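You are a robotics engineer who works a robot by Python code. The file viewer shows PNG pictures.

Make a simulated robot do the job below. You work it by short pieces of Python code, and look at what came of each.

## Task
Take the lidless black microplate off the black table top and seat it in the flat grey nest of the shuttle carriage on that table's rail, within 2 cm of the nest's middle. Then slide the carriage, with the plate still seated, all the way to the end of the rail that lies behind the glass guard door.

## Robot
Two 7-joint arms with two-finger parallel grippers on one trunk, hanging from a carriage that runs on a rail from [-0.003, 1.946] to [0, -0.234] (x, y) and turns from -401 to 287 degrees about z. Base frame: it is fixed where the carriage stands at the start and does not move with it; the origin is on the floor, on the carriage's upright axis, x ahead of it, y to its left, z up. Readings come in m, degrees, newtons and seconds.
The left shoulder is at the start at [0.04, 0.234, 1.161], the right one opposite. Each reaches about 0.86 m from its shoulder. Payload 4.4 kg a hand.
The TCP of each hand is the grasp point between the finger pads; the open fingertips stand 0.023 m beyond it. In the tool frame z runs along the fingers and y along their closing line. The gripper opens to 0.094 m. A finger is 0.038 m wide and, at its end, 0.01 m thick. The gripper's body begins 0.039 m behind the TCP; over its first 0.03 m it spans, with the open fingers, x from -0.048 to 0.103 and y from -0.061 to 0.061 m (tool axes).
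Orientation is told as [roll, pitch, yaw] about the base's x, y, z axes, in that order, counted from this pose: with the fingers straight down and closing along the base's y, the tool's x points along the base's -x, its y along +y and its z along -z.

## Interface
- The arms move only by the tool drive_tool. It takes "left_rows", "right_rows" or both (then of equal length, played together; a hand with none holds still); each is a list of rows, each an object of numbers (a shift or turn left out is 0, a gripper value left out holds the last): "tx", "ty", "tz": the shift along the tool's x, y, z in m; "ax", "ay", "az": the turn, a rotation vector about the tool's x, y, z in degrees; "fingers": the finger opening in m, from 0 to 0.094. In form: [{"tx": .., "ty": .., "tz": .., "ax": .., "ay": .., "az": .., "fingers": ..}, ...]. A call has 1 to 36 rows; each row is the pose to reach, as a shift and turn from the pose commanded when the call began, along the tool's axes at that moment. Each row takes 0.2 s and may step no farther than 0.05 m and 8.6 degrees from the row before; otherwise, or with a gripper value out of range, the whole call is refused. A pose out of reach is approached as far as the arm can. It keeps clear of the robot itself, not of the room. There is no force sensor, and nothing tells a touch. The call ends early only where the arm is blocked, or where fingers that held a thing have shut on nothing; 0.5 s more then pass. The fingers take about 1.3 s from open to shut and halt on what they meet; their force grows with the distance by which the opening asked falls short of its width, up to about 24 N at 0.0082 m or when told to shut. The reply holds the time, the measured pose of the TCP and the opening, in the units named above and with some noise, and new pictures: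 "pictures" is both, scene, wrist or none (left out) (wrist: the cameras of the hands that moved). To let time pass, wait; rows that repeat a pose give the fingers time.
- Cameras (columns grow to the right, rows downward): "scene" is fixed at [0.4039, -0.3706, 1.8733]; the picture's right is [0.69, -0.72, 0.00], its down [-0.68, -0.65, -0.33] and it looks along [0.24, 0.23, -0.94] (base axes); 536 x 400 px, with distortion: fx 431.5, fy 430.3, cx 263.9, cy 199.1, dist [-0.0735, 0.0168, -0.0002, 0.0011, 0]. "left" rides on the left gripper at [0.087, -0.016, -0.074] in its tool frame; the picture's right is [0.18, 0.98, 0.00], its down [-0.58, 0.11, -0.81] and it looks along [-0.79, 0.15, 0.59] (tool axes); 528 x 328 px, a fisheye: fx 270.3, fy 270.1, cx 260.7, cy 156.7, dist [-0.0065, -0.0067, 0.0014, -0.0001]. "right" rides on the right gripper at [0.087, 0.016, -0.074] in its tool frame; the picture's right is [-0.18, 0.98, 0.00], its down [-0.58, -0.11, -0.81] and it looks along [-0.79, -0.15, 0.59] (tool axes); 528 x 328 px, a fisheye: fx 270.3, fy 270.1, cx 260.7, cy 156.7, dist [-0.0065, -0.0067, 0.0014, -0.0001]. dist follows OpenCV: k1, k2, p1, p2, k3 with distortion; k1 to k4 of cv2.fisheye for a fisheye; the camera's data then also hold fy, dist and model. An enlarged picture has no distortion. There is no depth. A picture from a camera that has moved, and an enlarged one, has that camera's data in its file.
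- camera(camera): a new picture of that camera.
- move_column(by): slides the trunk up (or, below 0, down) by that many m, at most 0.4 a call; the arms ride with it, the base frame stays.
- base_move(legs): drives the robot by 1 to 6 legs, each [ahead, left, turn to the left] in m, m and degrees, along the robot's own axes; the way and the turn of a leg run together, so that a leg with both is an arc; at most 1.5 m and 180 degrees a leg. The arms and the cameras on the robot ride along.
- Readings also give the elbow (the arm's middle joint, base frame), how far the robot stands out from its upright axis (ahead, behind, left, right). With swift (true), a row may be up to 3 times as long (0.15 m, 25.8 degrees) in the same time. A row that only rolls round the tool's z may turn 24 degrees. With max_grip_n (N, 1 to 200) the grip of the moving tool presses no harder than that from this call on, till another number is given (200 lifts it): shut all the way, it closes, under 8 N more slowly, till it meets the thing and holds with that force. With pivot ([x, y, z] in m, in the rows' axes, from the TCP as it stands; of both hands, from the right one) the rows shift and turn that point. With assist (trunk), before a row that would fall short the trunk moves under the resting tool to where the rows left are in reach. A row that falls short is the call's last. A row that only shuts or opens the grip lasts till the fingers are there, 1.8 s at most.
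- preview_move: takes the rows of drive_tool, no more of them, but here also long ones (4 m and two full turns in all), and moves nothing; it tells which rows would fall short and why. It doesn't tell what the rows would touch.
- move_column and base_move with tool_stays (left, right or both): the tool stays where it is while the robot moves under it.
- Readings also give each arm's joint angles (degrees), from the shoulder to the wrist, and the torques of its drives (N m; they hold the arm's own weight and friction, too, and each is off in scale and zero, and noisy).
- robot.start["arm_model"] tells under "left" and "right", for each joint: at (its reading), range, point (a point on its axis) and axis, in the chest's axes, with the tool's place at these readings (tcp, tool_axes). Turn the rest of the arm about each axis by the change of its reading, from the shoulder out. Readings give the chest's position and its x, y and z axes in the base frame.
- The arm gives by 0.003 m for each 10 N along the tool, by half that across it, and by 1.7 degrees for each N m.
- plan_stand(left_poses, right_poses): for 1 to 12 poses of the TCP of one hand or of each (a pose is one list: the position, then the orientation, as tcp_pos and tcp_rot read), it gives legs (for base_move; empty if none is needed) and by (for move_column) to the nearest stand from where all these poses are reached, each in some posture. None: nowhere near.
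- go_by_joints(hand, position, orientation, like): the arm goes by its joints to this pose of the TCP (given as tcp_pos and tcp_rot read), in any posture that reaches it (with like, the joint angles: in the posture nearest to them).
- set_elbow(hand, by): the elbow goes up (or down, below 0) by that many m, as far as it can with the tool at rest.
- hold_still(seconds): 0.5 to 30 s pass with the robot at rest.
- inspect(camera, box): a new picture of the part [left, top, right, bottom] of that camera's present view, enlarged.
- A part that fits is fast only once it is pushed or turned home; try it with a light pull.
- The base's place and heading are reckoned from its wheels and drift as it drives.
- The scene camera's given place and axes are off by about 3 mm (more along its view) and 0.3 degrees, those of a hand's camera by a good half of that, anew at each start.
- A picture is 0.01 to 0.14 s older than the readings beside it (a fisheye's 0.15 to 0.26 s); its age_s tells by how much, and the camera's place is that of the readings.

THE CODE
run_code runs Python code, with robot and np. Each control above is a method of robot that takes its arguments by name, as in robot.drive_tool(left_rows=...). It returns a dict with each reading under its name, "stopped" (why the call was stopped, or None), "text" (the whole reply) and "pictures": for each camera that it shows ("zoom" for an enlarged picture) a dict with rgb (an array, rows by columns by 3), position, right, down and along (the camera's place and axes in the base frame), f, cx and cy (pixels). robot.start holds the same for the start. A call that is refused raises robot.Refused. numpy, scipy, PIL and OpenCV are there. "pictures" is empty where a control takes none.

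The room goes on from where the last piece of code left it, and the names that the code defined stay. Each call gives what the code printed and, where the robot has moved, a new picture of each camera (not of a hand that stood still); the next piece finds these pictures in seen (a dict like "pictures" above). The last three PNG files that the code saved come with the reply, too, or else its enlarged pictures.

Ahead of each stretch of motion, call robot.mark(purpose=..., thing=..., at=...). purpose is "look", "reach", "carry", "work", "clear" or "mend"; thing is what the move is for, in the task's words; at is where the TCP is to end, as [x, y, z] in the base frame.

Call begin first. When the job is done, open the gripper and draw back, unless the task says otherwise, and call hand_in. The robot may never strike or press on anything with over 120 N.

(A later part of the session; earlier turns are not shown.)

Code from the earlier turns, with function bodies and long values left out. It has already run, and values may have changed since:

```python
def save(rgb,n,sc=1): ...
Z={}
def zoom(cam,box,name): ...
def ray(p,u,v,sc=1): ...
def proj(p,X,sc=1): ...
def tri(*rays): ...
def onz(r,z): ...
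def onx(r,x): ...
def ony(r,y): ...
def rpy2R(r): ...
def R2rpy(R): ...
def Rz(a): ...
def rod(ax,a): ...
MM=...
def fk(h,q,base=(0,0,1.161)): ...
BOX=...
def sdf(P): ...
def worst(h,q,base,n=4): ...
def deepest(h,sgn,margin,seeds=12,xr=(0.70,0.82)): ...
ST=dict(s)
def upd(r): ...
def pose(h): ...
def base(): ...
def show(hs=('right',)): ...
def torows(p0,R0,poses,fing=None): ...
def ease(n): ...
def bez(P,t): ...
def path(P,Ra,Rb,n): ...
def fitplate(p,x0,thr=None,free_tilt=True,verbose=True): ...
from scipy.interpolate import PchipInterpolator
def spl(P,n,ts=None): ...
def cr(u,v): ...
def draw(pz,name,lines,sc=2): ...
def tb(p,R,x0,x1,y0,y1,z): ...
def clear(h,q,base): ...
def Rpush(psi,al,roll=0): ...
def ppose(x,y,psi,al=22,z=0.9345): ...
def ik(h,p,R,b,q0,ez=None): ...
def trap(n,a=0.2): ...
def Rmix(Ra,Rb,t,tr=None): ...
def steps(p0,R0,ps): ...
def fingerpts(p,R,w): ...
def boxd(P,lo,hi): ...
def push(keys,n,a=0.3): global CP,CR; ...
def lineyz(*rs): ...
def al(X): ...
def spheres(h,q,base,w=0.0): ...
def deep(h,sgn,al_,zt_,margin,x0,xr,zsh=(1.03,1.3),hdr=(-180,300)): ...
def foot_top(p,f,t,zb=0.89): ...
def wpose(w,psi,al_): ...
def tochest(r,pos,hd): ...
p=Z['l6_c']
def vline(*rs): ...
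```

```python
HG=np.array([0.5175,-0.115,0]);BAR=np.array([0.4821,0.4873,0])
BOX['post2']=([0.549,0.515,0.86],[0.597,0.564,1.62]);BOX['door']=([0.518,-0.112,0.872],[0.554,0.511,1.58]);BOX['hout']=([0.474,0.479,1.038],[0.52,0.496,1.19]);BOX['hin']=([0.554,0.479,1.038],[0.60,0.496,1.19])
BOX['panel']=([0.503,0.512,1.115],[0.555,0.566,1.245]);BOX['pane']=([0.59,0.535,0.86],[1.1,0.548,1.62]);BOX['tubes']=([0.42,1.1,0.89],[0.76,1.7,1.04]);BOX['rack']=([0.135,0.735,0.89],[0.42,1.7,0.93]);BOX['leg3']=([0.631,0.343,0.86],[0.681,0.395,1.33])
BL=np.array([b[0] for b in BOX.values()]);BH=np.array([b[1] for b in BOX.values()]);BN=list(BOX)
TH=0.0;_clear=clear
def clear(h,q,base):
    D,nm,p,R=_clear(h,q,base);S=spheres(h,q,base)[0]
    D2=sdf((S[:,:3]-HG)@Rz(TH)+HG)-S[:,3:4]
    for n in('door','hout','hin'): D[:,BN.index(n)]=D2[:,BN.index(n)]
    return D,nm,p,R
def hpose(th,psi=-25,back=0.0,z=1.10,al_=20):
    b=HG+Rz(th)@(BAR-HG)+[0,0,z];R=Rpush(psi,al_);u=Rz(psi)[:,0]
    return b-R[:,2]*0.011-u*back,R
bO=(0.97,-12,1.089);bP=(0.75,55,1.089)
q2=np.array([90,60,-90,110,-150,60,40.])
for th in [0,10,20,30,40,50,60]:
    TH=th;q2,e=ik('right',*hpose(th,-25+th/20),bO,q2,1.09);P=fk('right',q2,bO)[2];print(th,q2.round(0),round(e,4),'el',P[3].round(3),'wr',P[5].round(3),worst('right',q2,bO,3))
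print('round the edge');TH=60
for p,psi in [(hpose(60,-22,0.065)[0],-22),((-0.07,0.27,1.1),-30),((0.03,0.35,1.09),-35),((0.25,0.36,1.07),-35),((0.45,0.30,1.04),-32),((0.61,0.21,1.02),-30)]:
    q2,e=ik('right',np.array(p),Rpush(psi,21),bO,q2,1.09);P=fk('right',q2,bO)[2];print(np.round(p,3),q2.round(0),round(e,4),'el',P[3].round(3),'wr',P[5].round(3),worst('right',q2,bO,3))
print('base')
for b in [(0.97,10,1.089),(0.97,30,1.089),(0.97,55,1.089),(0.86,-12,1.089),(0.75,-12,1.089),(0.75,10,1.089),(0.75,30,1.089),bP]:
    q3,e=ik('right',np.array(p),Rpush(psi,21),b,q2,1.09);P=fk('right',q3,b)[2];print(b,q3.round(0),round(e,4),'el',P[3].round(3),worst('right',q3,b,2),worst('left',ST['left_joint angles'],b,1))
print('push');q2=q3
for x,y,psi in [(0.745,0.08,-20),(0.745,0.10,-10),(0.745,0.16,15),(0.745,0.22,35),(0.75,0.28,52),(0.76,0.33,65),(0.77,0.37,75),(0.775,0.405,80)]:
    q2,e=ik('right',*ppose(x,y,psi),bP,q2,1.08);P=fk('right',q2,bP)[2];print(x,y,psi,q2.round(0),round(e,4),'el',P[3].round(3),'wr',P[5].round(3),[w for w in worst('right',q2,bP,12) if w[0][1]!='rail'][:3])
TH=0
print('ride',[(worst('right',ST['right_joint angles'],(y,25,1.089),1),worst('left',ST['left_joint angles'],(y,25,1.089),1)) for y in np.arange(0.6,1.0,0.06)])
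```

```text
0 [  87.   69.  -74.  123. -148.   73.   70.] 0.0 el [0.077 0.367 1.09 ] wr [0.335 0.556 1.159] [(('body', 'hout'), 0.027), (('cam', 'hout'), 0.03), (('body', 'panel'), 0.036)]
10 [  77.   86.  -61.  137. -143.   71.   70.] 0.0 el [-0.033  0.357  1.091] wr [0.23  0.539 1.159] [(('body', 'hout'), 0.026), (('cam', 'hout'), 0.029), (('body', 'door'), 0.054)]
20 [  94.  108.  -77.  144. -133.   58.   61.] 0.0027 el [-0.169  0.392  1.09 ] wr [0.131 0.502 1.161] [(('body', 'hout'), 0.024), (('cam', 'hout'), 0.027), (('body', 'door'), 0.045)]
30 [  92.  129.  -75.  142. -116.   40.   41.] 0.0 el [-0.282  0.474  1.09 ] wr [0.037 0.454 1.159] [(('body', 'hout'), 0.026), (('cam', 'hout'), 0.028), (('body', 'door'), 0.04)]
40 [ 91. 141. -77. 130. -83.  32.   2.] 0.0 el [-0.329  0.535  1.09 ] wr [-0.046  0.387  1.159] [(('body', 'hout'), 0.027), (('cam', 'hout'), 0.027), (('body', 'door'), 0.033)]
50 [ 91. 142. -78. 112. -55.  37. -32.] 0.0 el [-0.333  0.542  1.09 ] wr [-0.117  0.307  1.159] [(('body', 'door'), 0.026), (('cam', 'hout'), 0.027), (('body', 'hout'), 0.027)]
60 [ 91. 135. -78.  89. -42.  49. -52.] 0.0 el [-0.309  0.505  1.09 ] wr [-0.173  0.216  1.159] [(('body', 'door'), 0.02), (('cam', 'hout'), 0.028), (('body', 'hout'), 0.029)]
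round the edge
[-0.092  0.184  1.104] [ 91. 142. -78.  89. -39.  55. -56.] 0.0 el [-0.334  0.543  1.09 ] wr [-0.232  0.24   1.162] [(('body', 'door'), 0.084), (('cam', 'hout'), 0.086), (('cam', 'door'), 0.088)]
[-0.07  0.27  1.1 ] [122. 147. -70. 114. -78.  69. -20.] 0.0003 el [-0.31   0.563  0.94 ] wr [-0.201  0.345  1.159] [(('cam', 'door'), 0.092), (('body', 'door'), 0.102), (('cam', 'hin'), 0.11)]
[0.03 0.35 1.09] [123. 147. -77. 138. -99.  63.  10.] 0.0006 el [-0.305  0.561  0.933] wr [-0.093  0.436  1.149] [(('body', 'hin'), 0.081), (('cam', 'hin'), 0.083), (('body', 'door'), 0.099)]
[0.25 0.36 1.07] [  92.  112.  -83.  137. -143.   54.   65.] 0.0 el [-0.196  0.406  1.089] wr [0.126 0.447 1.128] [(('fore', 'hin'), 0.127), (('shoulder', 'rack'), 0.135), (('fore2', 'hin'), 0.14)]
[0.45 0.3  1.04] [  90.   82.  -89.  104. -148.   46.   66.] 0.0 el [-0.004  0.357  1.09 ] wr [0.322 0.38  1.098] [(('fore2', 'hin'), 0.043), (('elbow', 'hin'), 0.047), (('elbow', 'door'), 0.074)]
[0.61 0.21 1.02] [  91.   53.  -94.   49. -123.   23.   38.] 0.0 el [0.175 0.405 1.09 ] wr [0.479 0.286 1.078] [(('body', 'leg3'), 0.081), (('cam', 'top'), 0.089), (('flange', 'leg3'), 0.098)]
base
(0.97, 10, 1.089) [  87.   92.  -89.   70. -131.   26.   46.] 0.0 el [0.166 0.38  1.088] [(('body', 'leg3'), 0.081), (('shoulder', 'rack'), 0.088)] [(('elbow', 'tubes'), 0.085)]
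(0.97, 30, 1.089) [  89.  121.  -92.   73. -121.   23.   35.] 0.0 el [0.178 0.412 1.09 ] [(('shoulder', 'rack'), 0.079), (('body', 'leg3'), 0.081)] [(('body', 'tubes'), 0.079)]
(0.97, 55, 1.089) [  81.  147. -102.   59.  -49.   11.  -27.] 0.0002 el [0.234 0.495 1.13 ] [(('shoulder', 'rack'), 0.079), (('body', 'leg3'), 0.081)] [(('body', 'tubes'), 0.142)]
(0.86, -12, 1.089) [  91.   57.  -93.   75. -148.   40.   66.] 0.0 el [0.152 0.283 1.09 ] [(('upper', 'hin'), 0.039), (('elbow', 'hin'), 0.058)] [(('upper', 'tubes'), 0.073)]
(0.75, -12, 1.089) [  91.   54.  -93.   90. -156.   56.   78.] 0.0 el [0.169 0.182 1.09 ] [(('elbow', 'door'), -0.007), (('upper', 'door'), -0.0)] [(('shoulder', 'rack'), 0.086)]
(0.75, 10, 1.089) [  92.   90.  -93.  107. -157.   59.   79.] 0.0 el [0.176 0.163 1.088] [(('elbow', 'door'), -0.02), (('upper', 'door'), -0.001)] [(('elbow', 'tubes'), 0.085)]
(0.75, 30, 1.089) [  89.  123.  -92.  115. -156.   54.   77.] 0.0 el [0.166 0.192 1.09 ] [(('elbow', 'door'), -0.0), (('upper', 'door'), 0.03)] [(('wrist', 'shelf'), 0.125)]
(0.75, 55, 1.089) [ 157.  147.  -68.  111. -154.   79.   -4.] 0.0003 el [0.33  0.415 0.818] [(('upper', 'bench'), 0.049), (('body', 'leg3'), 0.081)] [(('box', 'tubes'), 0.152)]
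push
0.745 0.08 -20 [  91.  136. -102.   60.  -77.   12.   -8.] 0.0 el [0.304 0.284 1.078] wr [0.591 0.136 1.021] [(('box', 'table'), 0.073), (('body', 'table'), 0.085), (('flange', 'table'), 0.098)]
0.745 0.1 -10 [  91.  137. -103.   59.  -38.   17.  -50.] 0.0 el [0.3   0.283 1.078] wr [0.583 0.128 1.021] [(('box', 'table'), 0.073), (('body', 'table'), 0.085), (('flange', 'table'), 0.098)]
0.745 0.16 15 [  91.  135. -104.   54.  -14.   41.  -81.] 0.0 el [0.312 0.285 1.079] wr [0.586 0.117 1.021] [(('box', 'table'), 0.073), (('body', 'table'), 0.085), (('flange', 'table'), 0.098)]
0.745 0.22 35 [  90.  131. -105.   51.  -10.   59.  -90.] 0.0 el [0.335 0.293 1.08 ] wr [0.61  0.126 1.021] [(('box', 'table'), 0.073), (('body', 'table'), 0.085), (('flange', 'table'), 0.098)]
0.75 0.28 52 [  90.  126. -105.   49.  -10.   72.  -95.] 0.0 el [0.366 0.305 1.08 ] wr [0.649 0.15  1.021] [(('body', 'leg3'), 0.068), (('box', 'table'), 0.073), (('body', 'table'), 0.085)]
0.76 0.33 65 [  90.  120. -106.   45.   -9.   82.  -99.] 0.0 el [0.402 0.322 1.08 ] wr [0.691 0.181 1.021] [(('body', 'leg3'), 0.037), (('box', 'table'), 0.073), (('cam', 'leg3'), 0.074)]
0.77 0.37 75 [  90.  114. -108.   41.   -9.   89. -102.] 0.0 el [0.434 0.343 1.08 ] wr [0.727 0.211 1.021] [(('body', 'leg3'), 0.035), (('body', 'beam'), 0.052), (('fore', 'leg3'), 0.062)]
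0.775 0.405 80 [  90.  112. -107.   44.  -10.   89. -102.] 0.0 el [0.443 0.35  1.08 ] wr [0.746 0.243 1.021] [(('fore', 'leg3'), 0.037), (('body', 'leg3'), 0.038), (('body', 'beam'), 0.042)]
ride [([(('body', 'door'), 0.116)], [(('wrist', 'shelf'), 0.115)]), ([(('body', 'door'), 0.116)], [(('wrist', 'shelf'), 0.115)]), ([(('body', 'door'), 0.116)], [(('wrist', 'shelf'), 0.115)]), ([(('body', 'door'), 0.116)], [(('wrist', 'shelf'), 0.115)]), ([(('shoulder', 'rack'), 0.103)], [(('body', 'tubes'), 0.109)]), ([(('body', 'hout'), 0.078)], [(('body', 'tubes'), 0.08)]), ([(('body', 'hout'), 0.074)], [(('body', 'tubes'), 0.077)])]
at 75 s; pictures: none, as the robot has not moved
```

```python
def track(h,ps,b,q0,th=None,every=1,skip=('rail',)):
    global TH
    q=np.array(q0,float);mn=9
    for i,(p,R) in enumerate(ps):
        if th is not None: TH=th[i]
        q,e=ik(h,p,R,b,q);P=fk(h,q,b)[2];w=[x for x in worst(h,q,b,12) if x[0][1] not in skip][:2];mn=min(mn,w[0][1])
        if i%every==0 or i==len(ps)-1: print(i,p.round(3),q.round(0),round(e,4),'el',P[3].round(3),w)
    return q,mn
def seq(keys,n,a=0.2):
    K=np.array(keys,float);d=np.r_[0,np.cumsum(np.linalg.norm(np.diff(K[:,:3],axis=0),axis=1)+0.002*np.abs(np.diff(K[:,3])))];d/=d[-1]
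    X=PchipInterpolator(d,K)(trap(n,a));return [(x[:3],Rpush(x[3],x[4])) for x in X]
MM['right']['rg'][1,1]=143
bO=(0.98,24.9,1.21);bP=(0.735,24.9,1.09);TH=0
p0=pose('right')[0]+[0,bO[0]-base()[0],0.12]
ph=hpose(0,-25,0.05,1.115)[0]
q,_=track('right',seq([(*p0,52,22),(0.40,0.53,1.15,10,21),(*ph,-25,20)],14),bO,ST['right_joint angles'],every=3)
ths=np.linspace(0,60,25);q,_=track('right',[hpose(t,-25+t/20,0,1.115) for t in ths],bO,q,ths,every=3)
q,_=track('right',seq([(*hpose(60,-22,0,1.115)[0],-22,20),(*hpose(60,-22,0.05,1.115)[0],-22,20),(-0.065,0.26,1.12,-28,20),(0.04,0.315,1.12,-35,21),(0.3,0.31,1.125,-42,21),(0.60,0.24,1.125,-45,22)],30),bO,q,every=3)
print(worst('left',ST['left_joint angles'],bO))
print('lowered',worst('right',q,(0.98,24.9,1.09)),'shifted',worst('right',q,(0.735,24.9,1.21)),worst('right',q,bP))
q2=q
for x,y,psi in [(0.745,0.08,-10),(0.745,0.16,15),(0.745,0.22,35),(0.75,0.28,52),(0.76,0.33,65),(0.77,0.37,73),(0.775,0.405,77)]:
    q2,e=ik('right',*ppose(x,y,psi),bP,q2,1.06);P=fk('right',q2,bP)[2];print(x,y,psi,q2.round(0),round(e,4),'el',P[3].round(3),'wr',P[5].round(3),[w for w in worst('right',q2,bP,12) if w[0][1]!='rail'][:3])
TH=0
```

```text
0 [0.38  0.577 1.199] [122. 143. -82. 129. -52.  72. -35.] 0.0 el [0.022 0.456 1.067] [(('body', 'hout'), 0.09), (('body', 'panel'), 0.105)]
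3 [0.386 0.555 1.179] [170. 143. -86. 132. -79. 108. -13.] 0.0043 el [0.194 0.536 0.934] [(('upper', 'bench'), 0.02), (('elbow', 'bench'), 0.037)]
6 [0.396 0.535 1.156] [170. 143. -87. 136. -97. 107.  -6.] 0.0233 el [0.195 0.536 0.934] [(('upper', 'bench'), 0.02), (('elbow', 'bench'), 0.036)]
9 [0.411 0.521 1.135] [  77.  143.  -92.  144. -164.   33.   82.] 0.0292 el [-0.007  0.442  1.274] [(('body', 'hout'), 0.068), (('cam', 'hout'), 0.073)]
12 [0.426 0.513 1.12 ] [  97.  143.  -99.  144. -159.   52.   71.] 0.0149 el [-0.012  0.441  1.171] [(('body', 'hout'), 0.066), (('cam', 'hout'), 0.07)]
13 [0.427 0.513 1.119] [ 103.  143. -101.  144. -158.   56.   67.] 0.0157 el [-0.007  0.443  1.142] [(('body', 'hout'), 0.064), (('cam', 'hout'), 0.068)]
0 [0.473 0.492 1.119] [ 105.  136. -102.  139. -160.   59.   69.] 0.0 el [0.035 0.429 1.14 ] [(('body', 'hout'), 0.027), (('body', 'panel'), 0.036)]
3 [0.394 0.482 1.119] [  81.  143.  -95.  144. -164.   52.   86.] 0.0255 el [-0.011  0.441  1.251] [(('body', 'hout'), 0.01), (('cam', 'hout'), 0.021)]
6 [0.318 0.462 1.119] [  70.  143.  -94.  144. -164.   57.   95.] 0.0814 el [0.001 0.446 1.304] [(('cam', 'door'), -0.036), (('body', 'door'), -0.014)]
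9 [0.245 0.432 1.119] [  55.  143.  -96.  144. -164.   62.  106.] 0.118 el [0.03  0.46  1.368] [(('cam', 'hin'), -0.017), (('body', 'door'), -0.016)]
12 [0.176 0.393 1.119] [  36.  143. -100.  144. -164.   65.  124.] 0.1241 el [0.088 0.487 1.435] [(('cam', 'hin'), -0.021), (('body', 'door'), -0.012)]
15 [0.113 0.345 1.119] [  25.  143. -109.  132. -164.   48.  128.] 0.1276 el [0.123 0.504 1.46 ] [(('flange', 'hin'), -0.04), (('body', 'door'), -0.015)]
18 [0.057 0.29  1.119] [  26.  143. -147.  109.  -90.  -74.   30.] 0.0587 el [0.099 0.504 1.458] [(('body', 'door'), -0.004), (('body', 'hout'), -0.002)]
21 [0.009 0.228 1.119] [  34.  143. -147.   93.  -97.  -64.   41.] 0.0895 el [0.069 0.491 1.435] [(('flange', 'door'), -0.029), (('flange', 'hout'), -0.021)]
24 [-0.031  0.159  1.119] [  93.  143. -147.    2. -146. -101.   84.] 0.0333 el [-0.025  0.447  1.169] [(('body', 'hout'), 0.032), (('body', 'door'), 0.039)]
0 [-0.035  0.16   1.119] [  93.  143. -147.    2. -146. -101.   85.] 0.0331 el [-0.025  0.447  1.17 ] [(('body', 'hout'), 0.032), (('body', 'door'), 0.039)]
3 [-0.078  0.177  1.119] [  91.  143. -147.    2. -150. -102.   85.] 0.0561 el [-0.026  0.446  1.176] [(('body', 'hout'), 0.035), (('body', 'door'), 0.04)]
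6 [-0.065  0.26   1.12 ] [  91.  143. -147.    2. -152. -111.   86.] 0.1056 el [-0.026  0.446  1.177] [(('body', 'hout'), 0.034), (('body', 'door'), 0.037)]
9 [0.017 0.312 1.12 ] [  94.  143. -147.    2. -148. -115.   88.] 0.1531 el [-0.024  0.447  1.164] [(('body', 'hout'), 0.031), (('cam', 'hout'), 0.035)]
12 [0.115 0.314 1.121] [  95.  135. -147.    2. -148. -111.   92.] 0.1864 el [0.023 0.429 1.16 ] [(('flange', 'hout'), -0.008), (('body', 'door'), -0.005)]
15 [0.22  0.312 1.124] [  94.  123. -147.    2. -150. -103.   99.] 0.2018 el [0.102 0.412 1.17 ] [(('fore', 'door'), -0.046), (('body', 'door'), -0.014)]
18 [0.324 0.309 1.125] [  90.  110. -147.    2. -152.  -91.  110.] 0.2011 el [0.186 0.413 1.185] [(('wrist', 'door'), -0.061), (('flange', 'door'), -0.044)]
21 [0.427 0.292 1.125] [  61.   97. -147.    2. -137.  -76.  127.] 0.1817 el [0.26 0.43 1.2 ] [(('wrist', 'door'), 0.04), (('flange', 'door'), 0.061)]
24 [0.528 0.264 1.125] [-64.  98. -80.   2. -97. -56. 148.] 0.1466 el [0.313 0.454 1.215] [(('cam', 'top'), 0.013), (('body', 'top'), 0.04)]
27 [0.588 0.244 1.125] [ -66.  103.  -20.    6. -164.  -42.  159.] 0.1157 el [0.361 0.484 1.213] [(('cam', 'top'), -0.032), (('body', 'top'), 0.005)]
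29 [0.6   0.24  1.125] [ -66.  104.  -22.    9. -164.  -38.  161.] 0.1104 el [0.367 0.489 1.216] [(('cam', 'top'), -0.041), (('flange', 'top'), 0.003)]
[(('wrist', 'shelf'), 0.073), (('flange', 'shelf'), 0.09), (('box', 'shelf'), 0.09), (('fore', 'shelf'), 0.107)]
lowered [(('cam', 'top'), 0.059), (('elbow', 'panel'), 0.069), (('wrist', 'leg3'), 0.072), (('fore2', 'panel'), 0.08)] shifted [(('cam', 'top'), -0.041), (('cam', 'leg1'), -0.027), (('flange', 'top'), 0.003), (('body', 'leg1'), 0.007)] [(('cam', 'leg1'), -0.027), (('body', 'leg1'), 0.007), (('body', 'post'), 0.01), (('cam', 'post'), 0.015)]
0.745 0.08 -10 [  28.  100.  -58.   65. -164.   -2.   95.] 0.0001 el [0.289 0.199 1.132] wr [0.583 0.108 1.021] [(('elbow', 'door'), 0.059), (('box', 'table'), 0.073), (('fore2', 'door'), 0.077)]
0.745 0.16 15 [  27.  100.  -57.   66. -164.  -23.   86.] 0.0001 el [0.29  0.2   1.132] wr [0.586 0.117 1.021] [(('elbow', 'door'), 0.06), (('box', 'table'), 0.073), (('fore2', 'door'), 0.079)]
0.745 0.22 35 [   0.   99.  -32.   62. -164.  -43.   80.] 0.0001 el [0.316 0.213 1.133] wr [0.61  0.126 1.021] [(('box', 'table'), 0.073), (('elbow', 'door'), 0.083), (('body', 'table'), 0.085)]
0.75 0.28 52 [ -37.  101.    3.   56. -164.  -58.   77.] 0.0001 el [0.353 0.236 1.131] wr [0.649 0.15  1.021] [(('body', 'leg3'), 0.068), (('box', 'table'), 0.073), (('body', 'table'), 0.085)]
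0.76 0.33 65 [ -61.  107.   25.   48. -164.  -70.   75.] 0.0001 el [0.392 0.267 1.122] wr [0.691 0.181 1.021] [(('body', 'leg3'), 0.037), (('box', 'table'), 0.073), (('cam', 'leg3'), 0.074)]
0.77 0.37 73 [ -66.  117.   13.   43. -147.  -80.   68.] 0.0001 el [0.431 0.312 1.134] wr [0.722 0.213 1.022] [(('body', 'leg3'), 0.033), (('body', 'beam'), 0.055), (('box', 'leg3'), 0.061)]
0.775 0.405 77 [ -66.  124.    2.   44. -136.  -83.   63.] 0.001 el [0.451 0.343 1.147] wr [0.737 0.245 1.022] [(('fore', 'leg3'), 0.032), (('body', 'leg3'), 0.032), (('flange', 'leg3'), 0.045)]
at 75 s; pictures: none, as the robot has not moved
```

```python
def hp(th,back=0.0): return hpose(th,10-32*th/60,back,1.10,22)
bO=(1.02,-10,1.089);bP=(0.785,42,1.089);TH=0
p0=pose('right')[0]+[0,0.29,0];R_=pose('right')[1];q=np.array(ST['right_joint angles'])
for b in [(0.855,25,1.089),(0.94,25,1.089),(1.02,25,1.089),(1.02,8,1.089),bO]:
    q,_=track('right',[(p0,R_)],b,q);print('   left',worst('left',ST['left_joint angles'],b,1))
q=np.array(ST['right_joint angles']);print('turn first')
for b in [(0.855,8,1.089),(0.855,-10,1.089),(0.94,-10,1.089),bO]:
    q,_=track('right',[(p0,R_)],b,q);print('   left',worst('left',ST['left_joint angles'],b,1))
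q,_=track('right',seq([(*p0,52,22),(*hp(0,0.055)[0],10,22)],8),bO,q,every=4)
ths=np.linspace(0,60,25);q,_=track('right',[hp(t) for t in ths],bO,q,ths,every=4)
Q1=(0.59,0.235,1.03,-42,22)
q,_=track('right',seq([(*hp(60)[0],-22,22),(*hp(60,0.05)[0],-22,22),(-0.065,0.25,1.10,-26,22),(0.04,0.315,1.10,-28,22),(0.3,0.32,1.07,-32,22),Q1],30),bO,q,every=3)
for b in [(1.02,10,1.089),(1.02,25,1.089),(1.02,42,1.089),(0.9,42,1.089),bP]:
    q,_=track('right',[(np.array(Q1[:3]),Rpush(*Q1[3:]))],b,q)
q2=q
for x,y,psi in [(0.745,0.08,-10),(0.745,0.16,12),(0.745,0.22,30),(0.75,0.28,48),(0.755,0.33,62),(0.765,0.37,72),(0.77,0.405,77)]:
    q2,e=ik('right',*ppose(x,y,psi),bP,q2,1.06);P=fk('right',q2,bP)[2];print(x,y,psi,q2.round(0),round(e,4),'el',P[3].round(3),'wr',P[5].round(3),[w for w in worst('right',q2,bP,12) if w[0][1]!='rail'][:3])
TH=0
```

```text
0 [0.38  0.452 1.081] [119. 143. -81. 128. -50.  70. -37.] 0.0 el [0.016 0.328 0.959] [(('shoulder', 'rack'), 0.096), (('cam', 'hout'), 0.101)]
   left [(('body', 'tubes'), 0.099)]
0 [0.38  0.452 1.081] [119. 141. -79. 113. -47.  81. -47.] 0.0 el [0.024 0.409 0.962] [(('shoulder', 'rack'), 0.079), (('upper', 'rack'), 0.096)]
   left [(('body', 'tubes'), 0.079)]
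0 [0.38  0.452 1.081] [118. 137. -77.  96. -46.  91. -55.] 0.0 el [0.044 0.478 0.977] [(('upper', 'rack'), 0.076), (('shoulder', 'rack'), 0.079)]
   left [(('body', 'tubes'), 0.076)]
0 [0.38  0.452 1.081] [119. 117. -94.  97. -41.  78. -58.] 0.0 el [-0.     0.431  1.019] [(('shoulder', 'rack'), 0.091), (('cam', 'hout'), 0.101)]
   left [(('body', 'tubes'), 0.076)]
0 [0.38  0.452 1.081] [ 110.   89. -102.   91.  -28.   66.  -69.] 0.0 el [-0.028  0.408  1.096] [(('cam', 'hout'), 0.101), (('body', 'hout'), 0.107)]
   left [(('elbow', 'tubes'), 0.066)]
turn first
0 [0.38  0.452 1.081] [118. 118. -96. 127. -51.  55. -38.] 0.0 el [-0.008  0.269  1.017] [(('cam', 'hout'), 0.101), (('body', 'hout'), 0.107)]
   left [(('elbow', 'tubes'), 0.08)]
0 [0.38  0.452 1.081] [ 111.   88. -102.  120.  -41.   42.  -48.] 0.0 el [-0.024  0.242  1.098] [(('cam', 'hout'), 0.101), (('body', 'hout'), 0.107)]
   left [(('elbow', 'tubes'), 0.071)]
0 [0.38  0.452 1.081] [ 110.   90. -102.  106.  -33.   54.  -60.] 0.0 el [-0.036  0.328  1.093] [(('cam', 'hout'), 0.101), (('body', 'hout'), 0.107)]
   left [(('elbow', 'tubes'), 0.066)]
0 [0.38  0.452 1.081] [ 110.   89. -102.   91.  -28.   66.  -69.] 0.0 el [-0.028  0.408  1.096] [(('cam', 'hout'), 0.101), (('body', 'hout'), 0.107)]
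   left [(('elbow', 'tubes'), 0.066)]
0 [0.381 0.453 1.082] [ 110.   89. -102.   92.  -29.   63.  -68.] 0.0 el [-0.031  0.408  1.095] [(('cam', 'hout'), 0.1), (('body', 'hout'), 0.106)]
4 [0.405 0.468 1.096] [111.  93. -99. 107. -57.  39. -32.] 0.0 el [-0.052  0.41   1.089] [(('cam', 'hout'), 0.085), (('body', 'hout'), 0.096)]
7 [0.418 0.476 1.104] [111.  92. -98. 114. -90.  34.   5.] 0.0 el [-0.046  0.409  1.092] [(('cam', 'hout'), 0.075), (('body', 'hout'), 0.082)]
0 [0.472 0.486 1.104] [109.  83. -99. 108. -93.  32.   9.] 0.0 el [0.006 0.407 1.109] [(('cam', 'hout'), 0.026), (('body', 'hout'), 0.028)]
4 [0.368 0.471 1.104] [112.  99. -95. 122. -97.  38.  13.] 0.0 el [-0.093  0.418  1.075] [(('cam', 'hout'), 0.027), (('body', 'hout'), 0.028)]
8 [0.268 0.439 1.104] [114. 115. -90. 127. -90.  45.   5.] 0.0 el [-0.182  0.457  1.036] [(('body', 'hout'), 0.026), (('cam', 'hout'), 0.028)]
12 [0.176 0.39  1.104] [116. 128. -85. 124. -79.  53.  -9.] 0.0 el [-0.239  0.505  1.001] [(('body', 'hout'), 0.025), (('cam', 'hout'), 0.027)]
16 [0.093 0.326 1.104] [118. 134. -80. 114. -73.  61. -21.] 0.0 el [-0.261  0.532  0.983] [(('body', 'hout'), 0.024), (('cam', 'hout'), 0.025)]
20 [0.024 0.248 1.104] [118. 133. -77.  97. -70.  67. -32.] 0.0 el [-0.258  0.528  0.987] [(('cam', 'hout'), 0.025), (('body', 'hout'), 0.025)]
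24 [-0.031  0.159  1.104] [116. 126. -73.  74. -70.  71. -44.] 0.0 el [-0.233  0.497  1.011] [(('body', 'door'), 0.018), (('cam', 'hout'), 0.026)]
0 [-0.035  0.16   1.104] [116. 126. -73.  74. -70.  72. -44.] 0.0 el [-0.234  0.498  1.01 ] [(('body', 'door'), 0.022), (('cam', 'hout'), 0.029)]
3 [-0.077  0.177  1.104] [116. 130. -69.  75. -69.  76. -46.] 0.0 el [-0.253  0.516  1.005] [(('body', 'door'), 0.067), (('cam', 'hout'), 0.07)]
6 [-0.061  0.257  1.1  ] [117. 142. -71.  99. -73.  68. -31.] 0.0 el [-0.291  0.574  0.973] [(('cam', 'door'), 0.075), (('body', 'door'), 0.086)]
9 [0.031 0.314 1.1  ] [118. 141. -77. 118. -86.  60. -10.] 0.0 el [-0.286  0.571  0.966] [(('body', 'hin'), 0.049), (('cam', 'hin'), 0.049)]
12 [0.131 0.318 1.094] [ 118.  131.  -85.  122. -102.   54.    9.] 0.0 el [-0.25   0.52   0.986] [(('body', 'hin'), 0.054), (('cam', 'hin'), 0.06)]
15 [0.236 0.32  1.079] [ 120.  118.  -97.  120. -121.   51.   29.] 0.0 el [-0.186  0.464  1.012] [(('wrist', 'hin'), 0.099), (('fore', 'hin'), 0.111)]
18 [0.337 0.318 1.065] [ 120.  103. -108.  113. -136.   48.   47.] 0.0 el [-0.107  0.423  1.054] [(('fore2', 'hin'), 0.094), (('fore', 'hin'), 0.097)]
21 [0.434 0.299 1.052] [ 116.   86. -114.   98. -143.   44.   62.] 0.0 el [-0.014  0.407  1.101] [(('fore2', 'hin'), 0.081), (('elbow', 'hin'), 0.097)]
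24 [0.526 0.265 1.039] [ 109.   70. -115.   76. -142.   37.   68.] 0.0 el [0.089 0.42  1.127] [(('body', 'leg3'), 0.1), (('elbow', 'hin'), 0.112)]
27 [0.58  0.24  1.032] [ 103.   58. -115.   57. -135.   31.   66.] 0.0 el [0.16  0.445 1.128] [(('body', 'leg3'), 0.066), (('box', 'leg3'), 0.094)]
29 [0.59  0.235 1.03 ] [ 102.   56. -115.   53. -133.   29.   64.] 0.0 el [0.175 0.453 1.126] [(('body', 'leg3'), 0.063), (('flange', 'leg3'), 0.085)]
0 [0.59  0.235 1.03 ] [ 109.   92. -108.   70. -142.   38.   56.] 0.0 el [0.165 0.43  1.086] [(('body', 'leg3'), 0.063), (('flange', 'leg3'), 0.085)]
0 [0.59  0.235 1.03 ] [ 105.  114.  -94.   74. -139.   39.   44.] 0.0 el [0.175 0.453 1.054] [(('body', 'leg3'), 0.063), (('shoulder', 'rack'), 0.079)]
0 [0.59  0.235 1.03 ] [  98.  135.  -86.   69. -129.   33.   32.] 0.0 el [0.197 0.498 1.057] [(('body', 'leg3'), 0.063), (('shoulder', 'rack'), 0.079)]
0 [0.59  0.235 1.03 ] [ 105.  141.  -87.   98. -148.   52.   50.] 0.0 el [0.163 0.384 1.019] [(('body', 'leg3'), 0.063), (('shoulder', 'rack'), 0.079)]
0 [0.59  0.235 1.03 ] [ 108.  141.  -90.  117. -156.   69.   62.] 0.0 el [0.169 0.272 1.006] [(('body', 'leg3'), 0.063), (('elbow', 'door'), 0.065)]
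0.745 0.08 -10 [ 100.  118. -103.   48.  -47.   23.  -49.] 0.0 el [0.309 0.284 1.056] wr [0.583 0.108 1.021] [(('box', 'table'), 0.073), (('body', 'table'), 0.085), (('flange', 'table'), 0.098)]
0.745 0.16 12 [  98.  120. -103.   54.  -28.   37.  -71.] 0.0 el [0.298 0.28  1.06 ] wr [0.584 0.126 1.021] [(('box', 'table'), 0.073), (('body', 'table'), 0.085), (('flange', 'table'), 0.098)]
0.745 0.22 30 [  99.  117. -103.   53.  -23.   52.  -81.] 0.0 el [0.313 0.285 1.06 ] wr [0.603 0.138 1.021] [(('box', 'table'), 0.073), (('body', 'table'), 0.085), (('flange', 'table'), 0.098)]
0.75 0.28 48 [ 101.  112. -106.   49.  -20.   67.  -88.] 0.0 el [0.348 0.3   1.06 ] wr [0.64  0.158 1.021] [(('body', 'leg3'), 0.063), (('box', 'table'), 0.073), (('body', 'table'), 0.085)]
0.755 0.33 62 [ 105.  106. -110.   45.  -20.   79.  -93.] 0.0 el [0.382 0.318 1.06 ] wr [0.678 0.185 1.021] [(('body', 'leg3'), 0.031), (('cam', 'leg3'), 0.068), (('box', 'table'), 0.073)]
0.765 0.37 72 [ 113.  100. -119.   39.  -19.   87.  -96.] 0.0 el [0.416 0.341 1.06 ] wr [0.714 0.214 1.021] [(('body', 'leg3'), 0.028), (('box', 'leg3'), 0.056), (('flange', 'leg3'), 0.059)]
0.77 0.405 77 [ 119.   98. -125.   42.  -20.   88.  -97.] 0.0 el [0.426 0.349 1.06 ] wr [0.733 0.245 1.021] [(('body', 'leg3'), 0.029), (('fore', 'leg3'), 0.04), (('flange', 'leg3'), 0.042)]
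at 75 s; pictures: none, as the robot has not moved
```

```python
robot.mark(purpose='reach',thing='glass guard door',at=[float(v) for v in hp(0)[0].round(3)])
def leg(dy,hd): hd=np.radians(hd);return [float(dy*np.sin(hd)),float(dy*np.cos(hd)),0]
r=upd(robot.base_move(legs=[leg(0.29,24.9)]));show(('right','left'))
if not r['stopped']:
    r=upd(robot.base_move(legs=[[0,0,-35],leg(0.165,-10)],tool_stays='right'));show(('right','left'))
zoom('right',[230,0,528,200],'r7');save(Z['r7']['rgb'],'r7.png',2)
```

```text
t 78.0 stopped None base [-0.0011, 0.8538, 24.4] [-0.0014, 0.8504, 1.0901] [ 0.85  24.451  1.09 ]
right [0.378, 0.4473, 1.0825] [-0.1, 67.9, -128.4] w 0.0939 el [0.0124, 0.3209, 0.9614] 
 q [118.8, 142.5, -81.6, 128.6, -49.9, 70.0, -37.2] tq [-6.57, -8.53, 7.12, 0.44, 0.56, -0.77, 0.04]
  [(('shoulder', 'rack'), 0.1), (('cam', 'hout'), 0.106), (('body', 'hout'), 0.112), (('shoulder', 'bench'), 0.115)]
left [0.3694, 0.9855, 1.075] [0.0, 0.1, 4.8] w 0.0001 el [0.2448, 1.2833, 1.177] 
 q [103.0, 13.2, -79.4, 107.5, 106.4, -98.9, 77.1] tq [18.94, -2.03, 9.05, -2.79, 0.09, 0.09, 0.13]
  [(('body', 'tubes'), 0.105), (('wrist', 'shelf'), 0.113), (('box', 'tubes'), 0.127), (('body', 'inst'), 0.143)]
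t 87.2 stopped None base [-0.0011, 1.0203, -10.2] [-0.0009, 1.0192, 1.0892] [  1.019 -10.259   1.089]
right [0.3778, 0.4488, 1.0818] [-0.6, 67.8, -129.0] w 0.0939 el [-0.0312, 0.4069, 1.0973] 
 q [110.5, 88.6, -102.5, 91.1, -28.3, 65.5, -69.2] tq [8.26, -7.28, 9.64, -0.04, 0.98, -0.26, -0.04]
  [(('cam', 'hout'), 0.103), (('body', 'hout'), 0.109), (('body', 'door'), 0.121), (('cam', 'door'), 0.126)]
left [0.3801, 0.9177, 1.0771] [0.1, 0.0, -29.8] w 0.0001 el [0.4453, 1.2349, 1.1779] 
 q [103.0, 13.2, -79.4, 107.5, 106.4, -98.8, 77.1] tq [18.86, -1.99, 8.93, -3.2, 0.15, 0.06, 0.15]
  [(('elbow', 'tubes'), 0.066), (('upper', 'tubes'), 0.075), (('shoulder', 'rack'), 0.088), (('elbow', 'shelf'), 0.106)]
r7 (528, 528, 3) {'position': array([0.3686, 0.4103, 1.1897]), 'right': array([ 0.7255, -0.6662, -0.1732]), 'down': array([-0.6874, -0.6882, -0.2321]), 'along': array([ 0.0353,  0.2874, -0.9572]), 'f': 219.8, 'cx': 56.4, 'cy': 471.2, 'age_s': 0.202}
at 87 s; pictures: scene, right, left, r7.png
```

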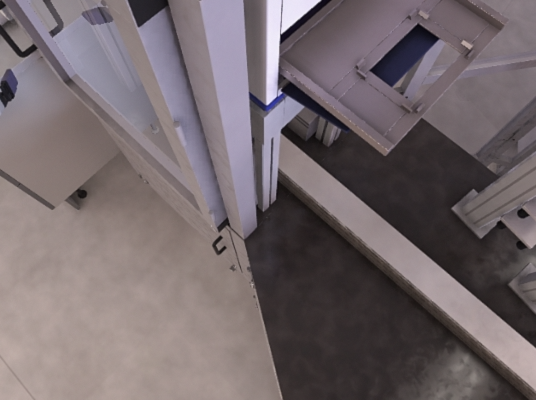

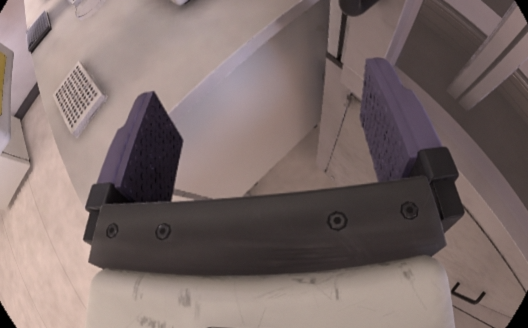

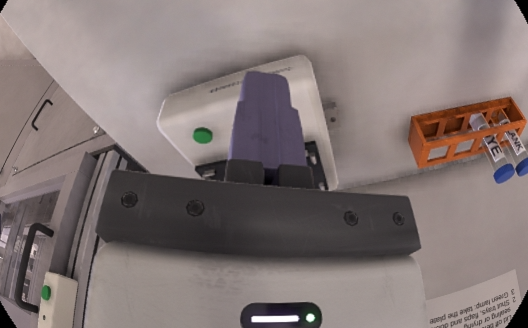

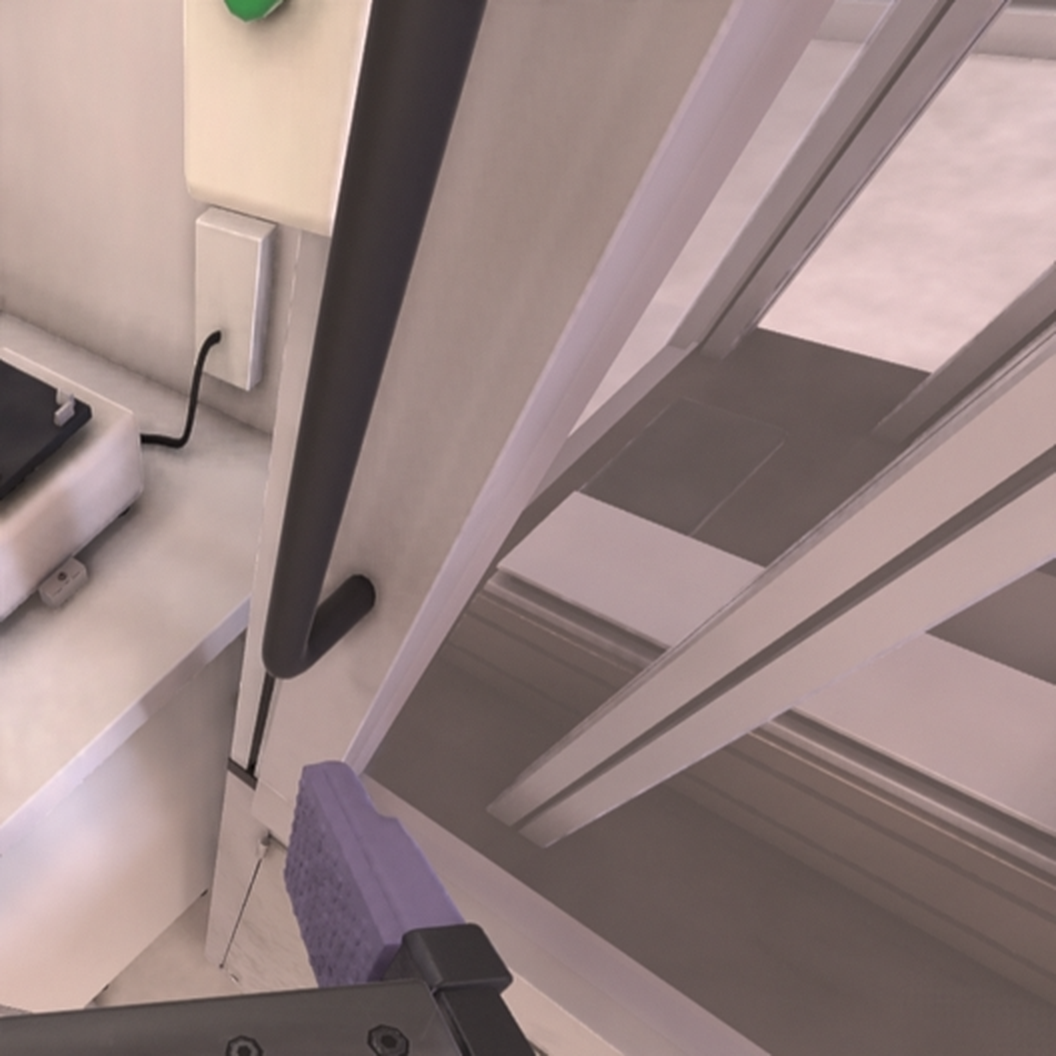

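```python
p=Z['r7']
for q in [(428,0),(352,330),(292,600)]:
    o,d=ray(p,*q,2);n_=np.array([-d[1],d[0]]);n_/=np.linalg.norm(n_);print('bar off the ray',n_@(BAR[:2]-o[:2]))
off=n_@(BAR[:2]-o[:2])
print('root',onx(ray(p,362,592,2),0.521),'rail end',[onz(ray(p,*q,2),0.931) for q in [(497,567),(580,492)]],'leg3',[onz(ray(p,*q,2),0.865) for q in [(486,810),(545,848)]])
p0,R0_=pose('right')
ps=seq([(*p0,51,22),(*hp(0,0.06)[0],14,22),(*hp(0,0.035)[0],10,22),(*hp(0)[0],10,22)],13,0.3)
fg=list(np.linspace(0.088,0.05,6))+[0.05]*7
rows=torows(p0,R0_,ps,fg);t=robot.preview_move(right_rows=rows)['text'];print(t,steps(p0,R0_,ps))
if abs(off)<0.006 and t.startswith('every'):
    r=upd(robot.drive_tool(right_rows=rows));CP,CR=ps[-1];show();print('err',pose('right')[0]-CP)
    zoom('right',[130,0,400,200],'r8');save(Z['r8']['rgb'],'r8.png',2)
    zoom('left',[0,170,110,320],'l8');save(Z['l8']['rgb'][::-1,::-1],'l8.png',2)
```

```text
bar off the ray 0.004249231066178824
bar off the ray 0.0038773125588943825
bar off the ray 0.003796127650171747
root [0.521  0.4808 1.0564] rail end [array([0.7258, 0.494 , 0.931 ]), array([0.8014, 0.4922, 0.931 ])] leg3 [array([0.6381, 0.3885, 0.865 ]), array([0.6387, 0.3445, 0.865 ])]
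every row is in reach (np.float64(0.01679546109759986), np.float64(6.8640223782055685))
t 90.3 stopped None base [-0.0011, 1.0204, -10.2] [-0.0013, 1.0196, 1.0892] [  1.02  -10.259   1.089]
right [0.4723, 0.4856, 1.1037] [0.0, 67.9, -169.9] w 0.0521 el [0.0065, 0.4064, 1.1076] 
 q [105.1, 82.7, -94.4, 107.8, -93.9, 32.0, 9.6] tq [10.63, -4.04, 9.78, -0.17, 0.04, -0.93, -0.06]
  [(('cam', 'hout'), 0.024), (('body', 'hout'), 0.027), (('cam', 'door'), 0.056), (('cam', 'panel'), 0.057)]
err [ 0.0002  0.0001 -0.0004]
r8 (528, 528, 3) {'position': array([0.4386, 0.4636, 1.2106]), 'right': array([ 0.1058, -0.9796, -0.1708]), 'down': array([-0.9696, -0.0634, -0.2362]), 'along': array([ 0.2205,  0.1906, -0.9566]), 'f': 417.0, 'cx': 253.4, 'cy': 381.0, 'age_s': 0.204}
l8 (528, 528, 3) {'position': array([0.2966, 0.9465, 1.1508]), 'right': array([0.3307, 0.9438, 0.0007]), 'down': array([ 0.5577, -0.1961,  0.8065]), 'along': array([ 0.7613, -0.2663, -0.5912]), 'f': 252.7, 'cx': 541.7, 'cy': -14.1, 'age_s': 0.169}
at 90 s; pictures: scene, right, r8.png, l8.png
```

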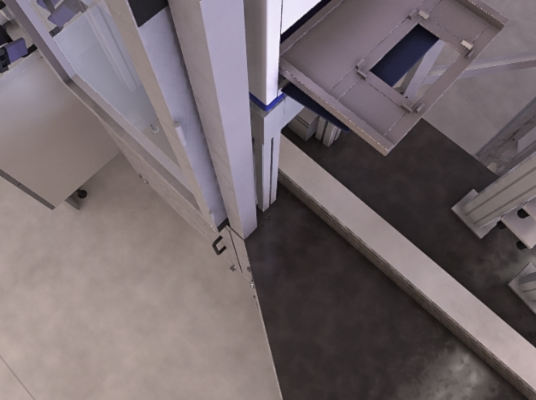

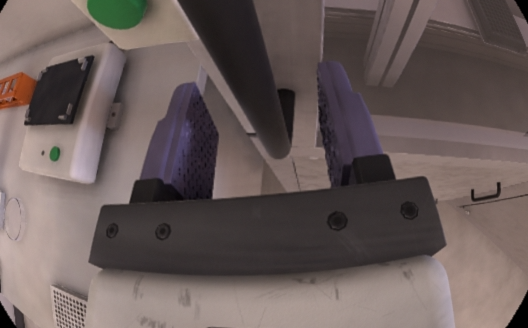

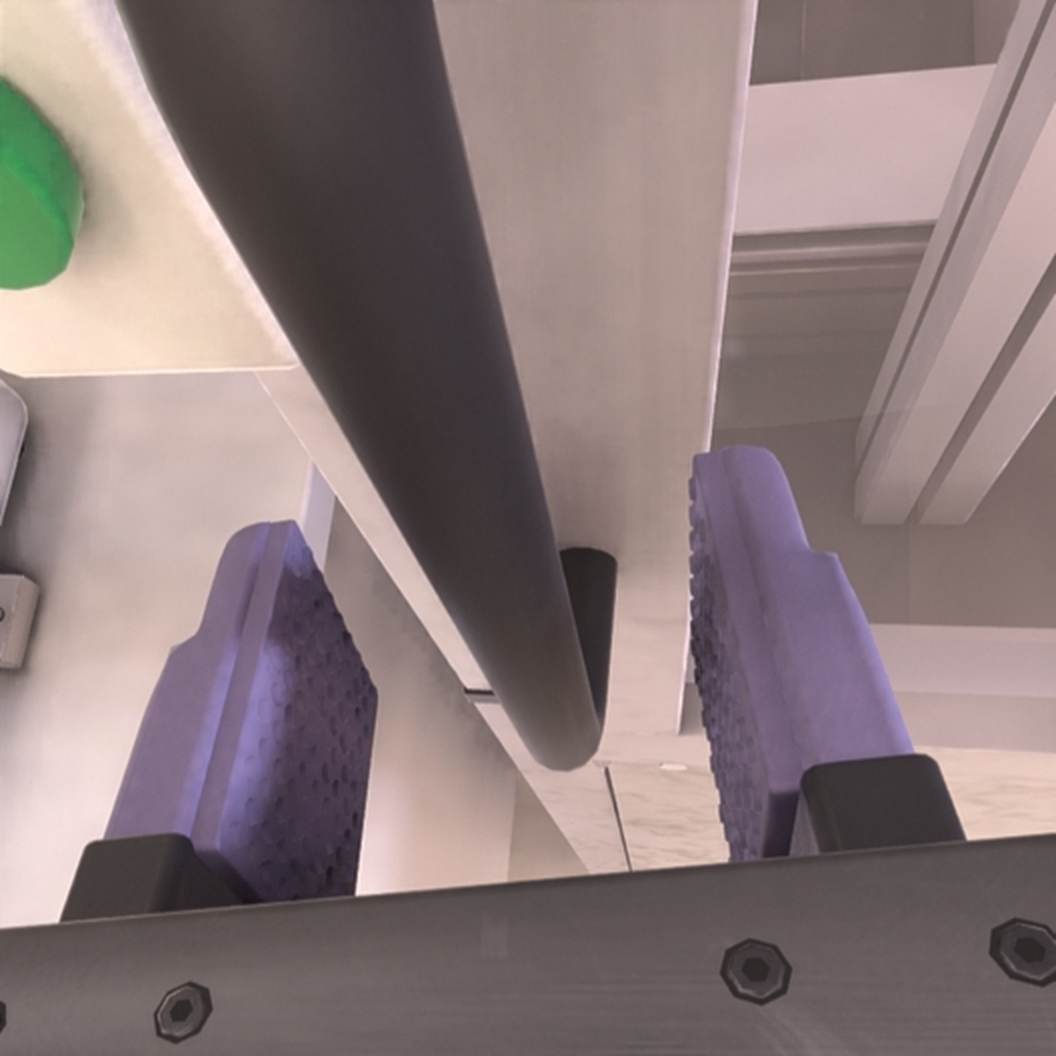

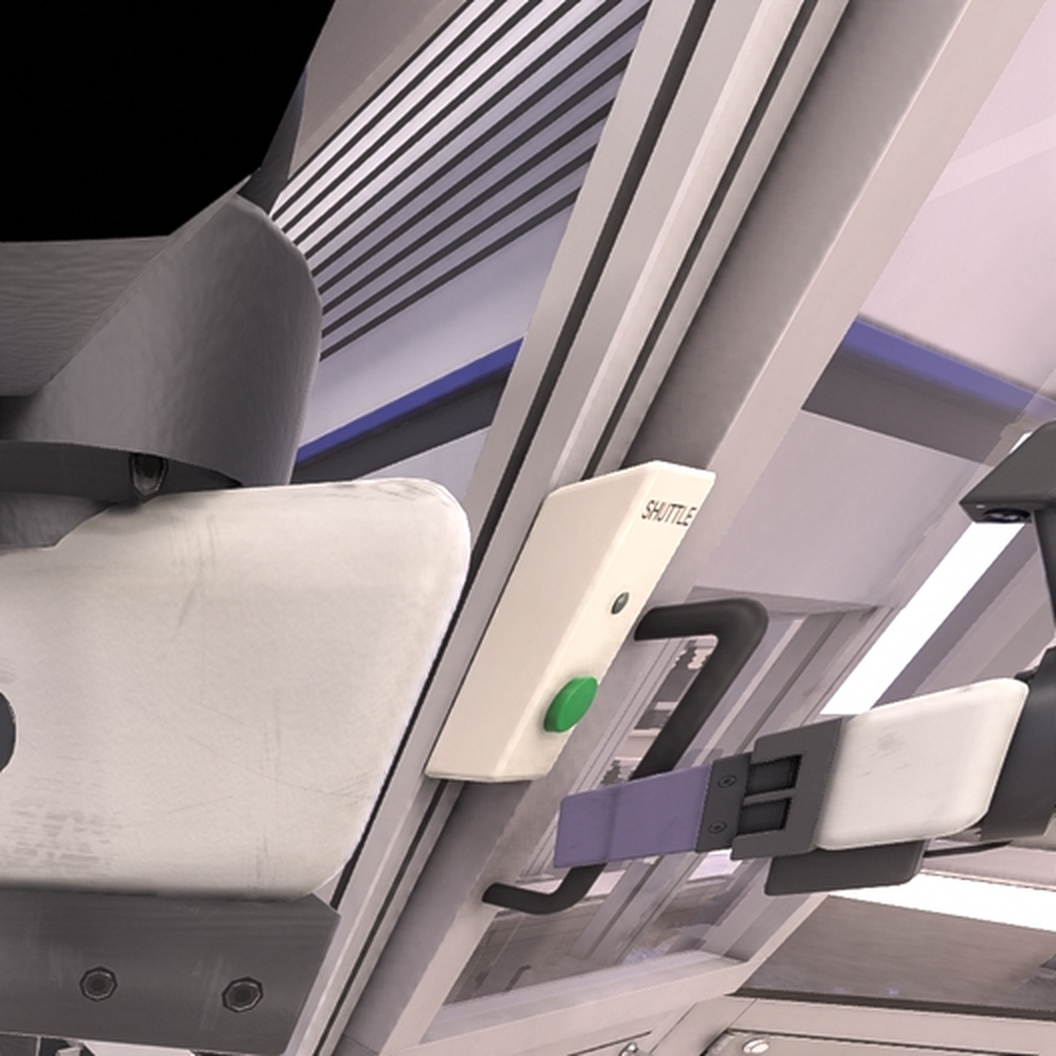

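```python
p=Z['r8']
def mid(p,a,b):
    o,d1=ray(p,*a,2);_,d2=ray(p,*b,2);d=d1/np.linalg.norm(d1[:2])+d2/np.linalg.norm(d2[:2]);return o,d/np.linalg.norm(d)
b_,res=vline(mid(p,(293,365),(515,365)),ray(Z['r7'],352,330,2),ray(Z['l8'],700,700,2));print(b_,res)
dB=np.r_[b_-BAR[:2],0];print(dB)
if np.linalg.norm(dB)<0.008:
    BAR=BAR+dB;HG=HG+dB*0.5
    def hp(th,back=0.0): return hpose(th,10-32*th/60,back-0.003,1.10,22)
    ps=[hp(0)]*2
    r=upd(robot.drive_tool(right_rows=torows(CP,CR,ps,[0.035,0.0]),max_grip_n=16));CP,CR=ps[-1];show();print('err',pose('right')[0]-CP)
    ps=[hp(t) for t in (0.25,0.6,1.0)]
    r=upd(robot.drive_tool(right_rows=torows(CP,CR,ps)));CP,CR=ps[-1];show();print('err',pose('right')[0]-CP)
    zoom('right',[130,0,400,200],'r9');save(Z['r9']['rgb'],'r9.png',2)
    zoom('left',[0,170,110,320],'l9');save(Z['l9']['rgb'][::-1,::-1],'l9.png',2)
```

```text
[0.6664 0.5886] [-0.0102  0.0099  0.0011]
[0.1843 0.1013 0.    ]
at 90 s; pictures: none, as the robot has not moved
```

```python
b_,res=vline(mid(p,(293,365),(515,365)),ray(Z['r7'],352,330,2),ray(Z['l8'],1055-700,1055-700,2));print(b_,res)
dB=np.r_[b_-BAR[:2],0];print(dB)
if np.linalg.norm(dB)<0.008:
    BAR=BAR+dB;HG=HG+dB*0.5
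    def hp(th,back=0.0): return hpose(th,10-32*th/60,back-0.003,1.10,22)
    ps=[hp(0)]*2
    r=upd(robot.drive_tool(right_rows=torows(CP,CR,ps,[0.035,0.0]),max_grip_n=16));CP,CR=ps[-1];show();print('err',pose('right')[0]-CP)
    ps=[hp(t) for t in (0.25,0.6,1.0)]
    r=upd(robot.drive_tool(right_rows=torows(CP,CR,ps)));CP,CR=ps[-1];show();print('err',pose('right')[0]-CP)
    zoom('right',[130,0,400,200],'r9');save(Z['r9']['rgb'],'r9.png',2)
    zoom('left',[0,170,110,320],'l9');save(Z['l9']['rgb'][::-1,::-1],'l9.png',2)
```

```text
[0.481  0.4834] [ 0.0012 -0.0012 -0.0001]
[-0.0011 -0.0039  0.    ]
t 92.4 stopped None base [-0.0011, 1.0205, -10.2] [-0.0017, 1.019, 1.089] [  1.019 -10.259   1.089]
right [0.4725, 0.4836, 1.1032] [-0.2, 67.9, -170.3] w 0.0138 el [0.0094, 0.4046, 1.1091] 
 q [104.9, 82.5, -94.1, 107.2, -93.4, 32.0, 9.0] tq [10.35, -4.58, 9.28, -1.03, -0.15, -0.87, 0.05]
  [(('cam', 'hout'), 0.024), (('body', 'hout'), 0.025), (('cam', 'door'), 0.055), (('cam', 'panel'), 0.057)]
err [-0.0014  0.0014 -0.0009]
t 93.3 stopped None base [-0.001, 1.0204, -10.1] [-0.001, 1.0187, 1.0888] [  1.019 -10.248   1.089]
right [0.4642, 0.4832, 1.1037] [-0.2, 67.9, -170.6] w 0.0138 el [0.0003, 0.404, 1.1072] 
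 q [104.9, 83.8, -93.8, 108.5, -94.0, 32.4, 9.7] tq [10.18, -3.09, 9.44, -0.88, -0.09, -0.64, 0.0]
  [(('cam', 'hout'), 0.031), (('body', 'hout'), 0.034), (('cam', 'door'), 0.063), (('cam', 'panel'), 0.065)]
err [ 0.0008  0.0017 -0.0004]
r9 (528, 528, 3) {'position': array([0.4322, 0.4617, 1.2121]), 'right': array([ 0.0954, -0.9802, -0.1734]), 'down': array([-0.9701, -0.0525, -0.237 ]), 'along': array([ 0.2233,  0.1909, -0.9559]), 'f': 417.0, 'cx': 253.4, 'cy': 381.0, 'age_s': 0.213}
l9 (528, 528, 3) {'position': array([0.2971, 0.9467, 1.1509]), 'right': array([0.3304, 0.9439, 0.0008]), 'down': array([ 0.5575, -0.196 ,  0.8067]), 'along': array([ 0.7615, -0.2661, -0.591 ]), 'f': 252.7, 'cx': 541.7, 'cy': -14.1, 'age_s': 0.178}
at 93 s; pictures: scene, right, r9.png, l9.png
```

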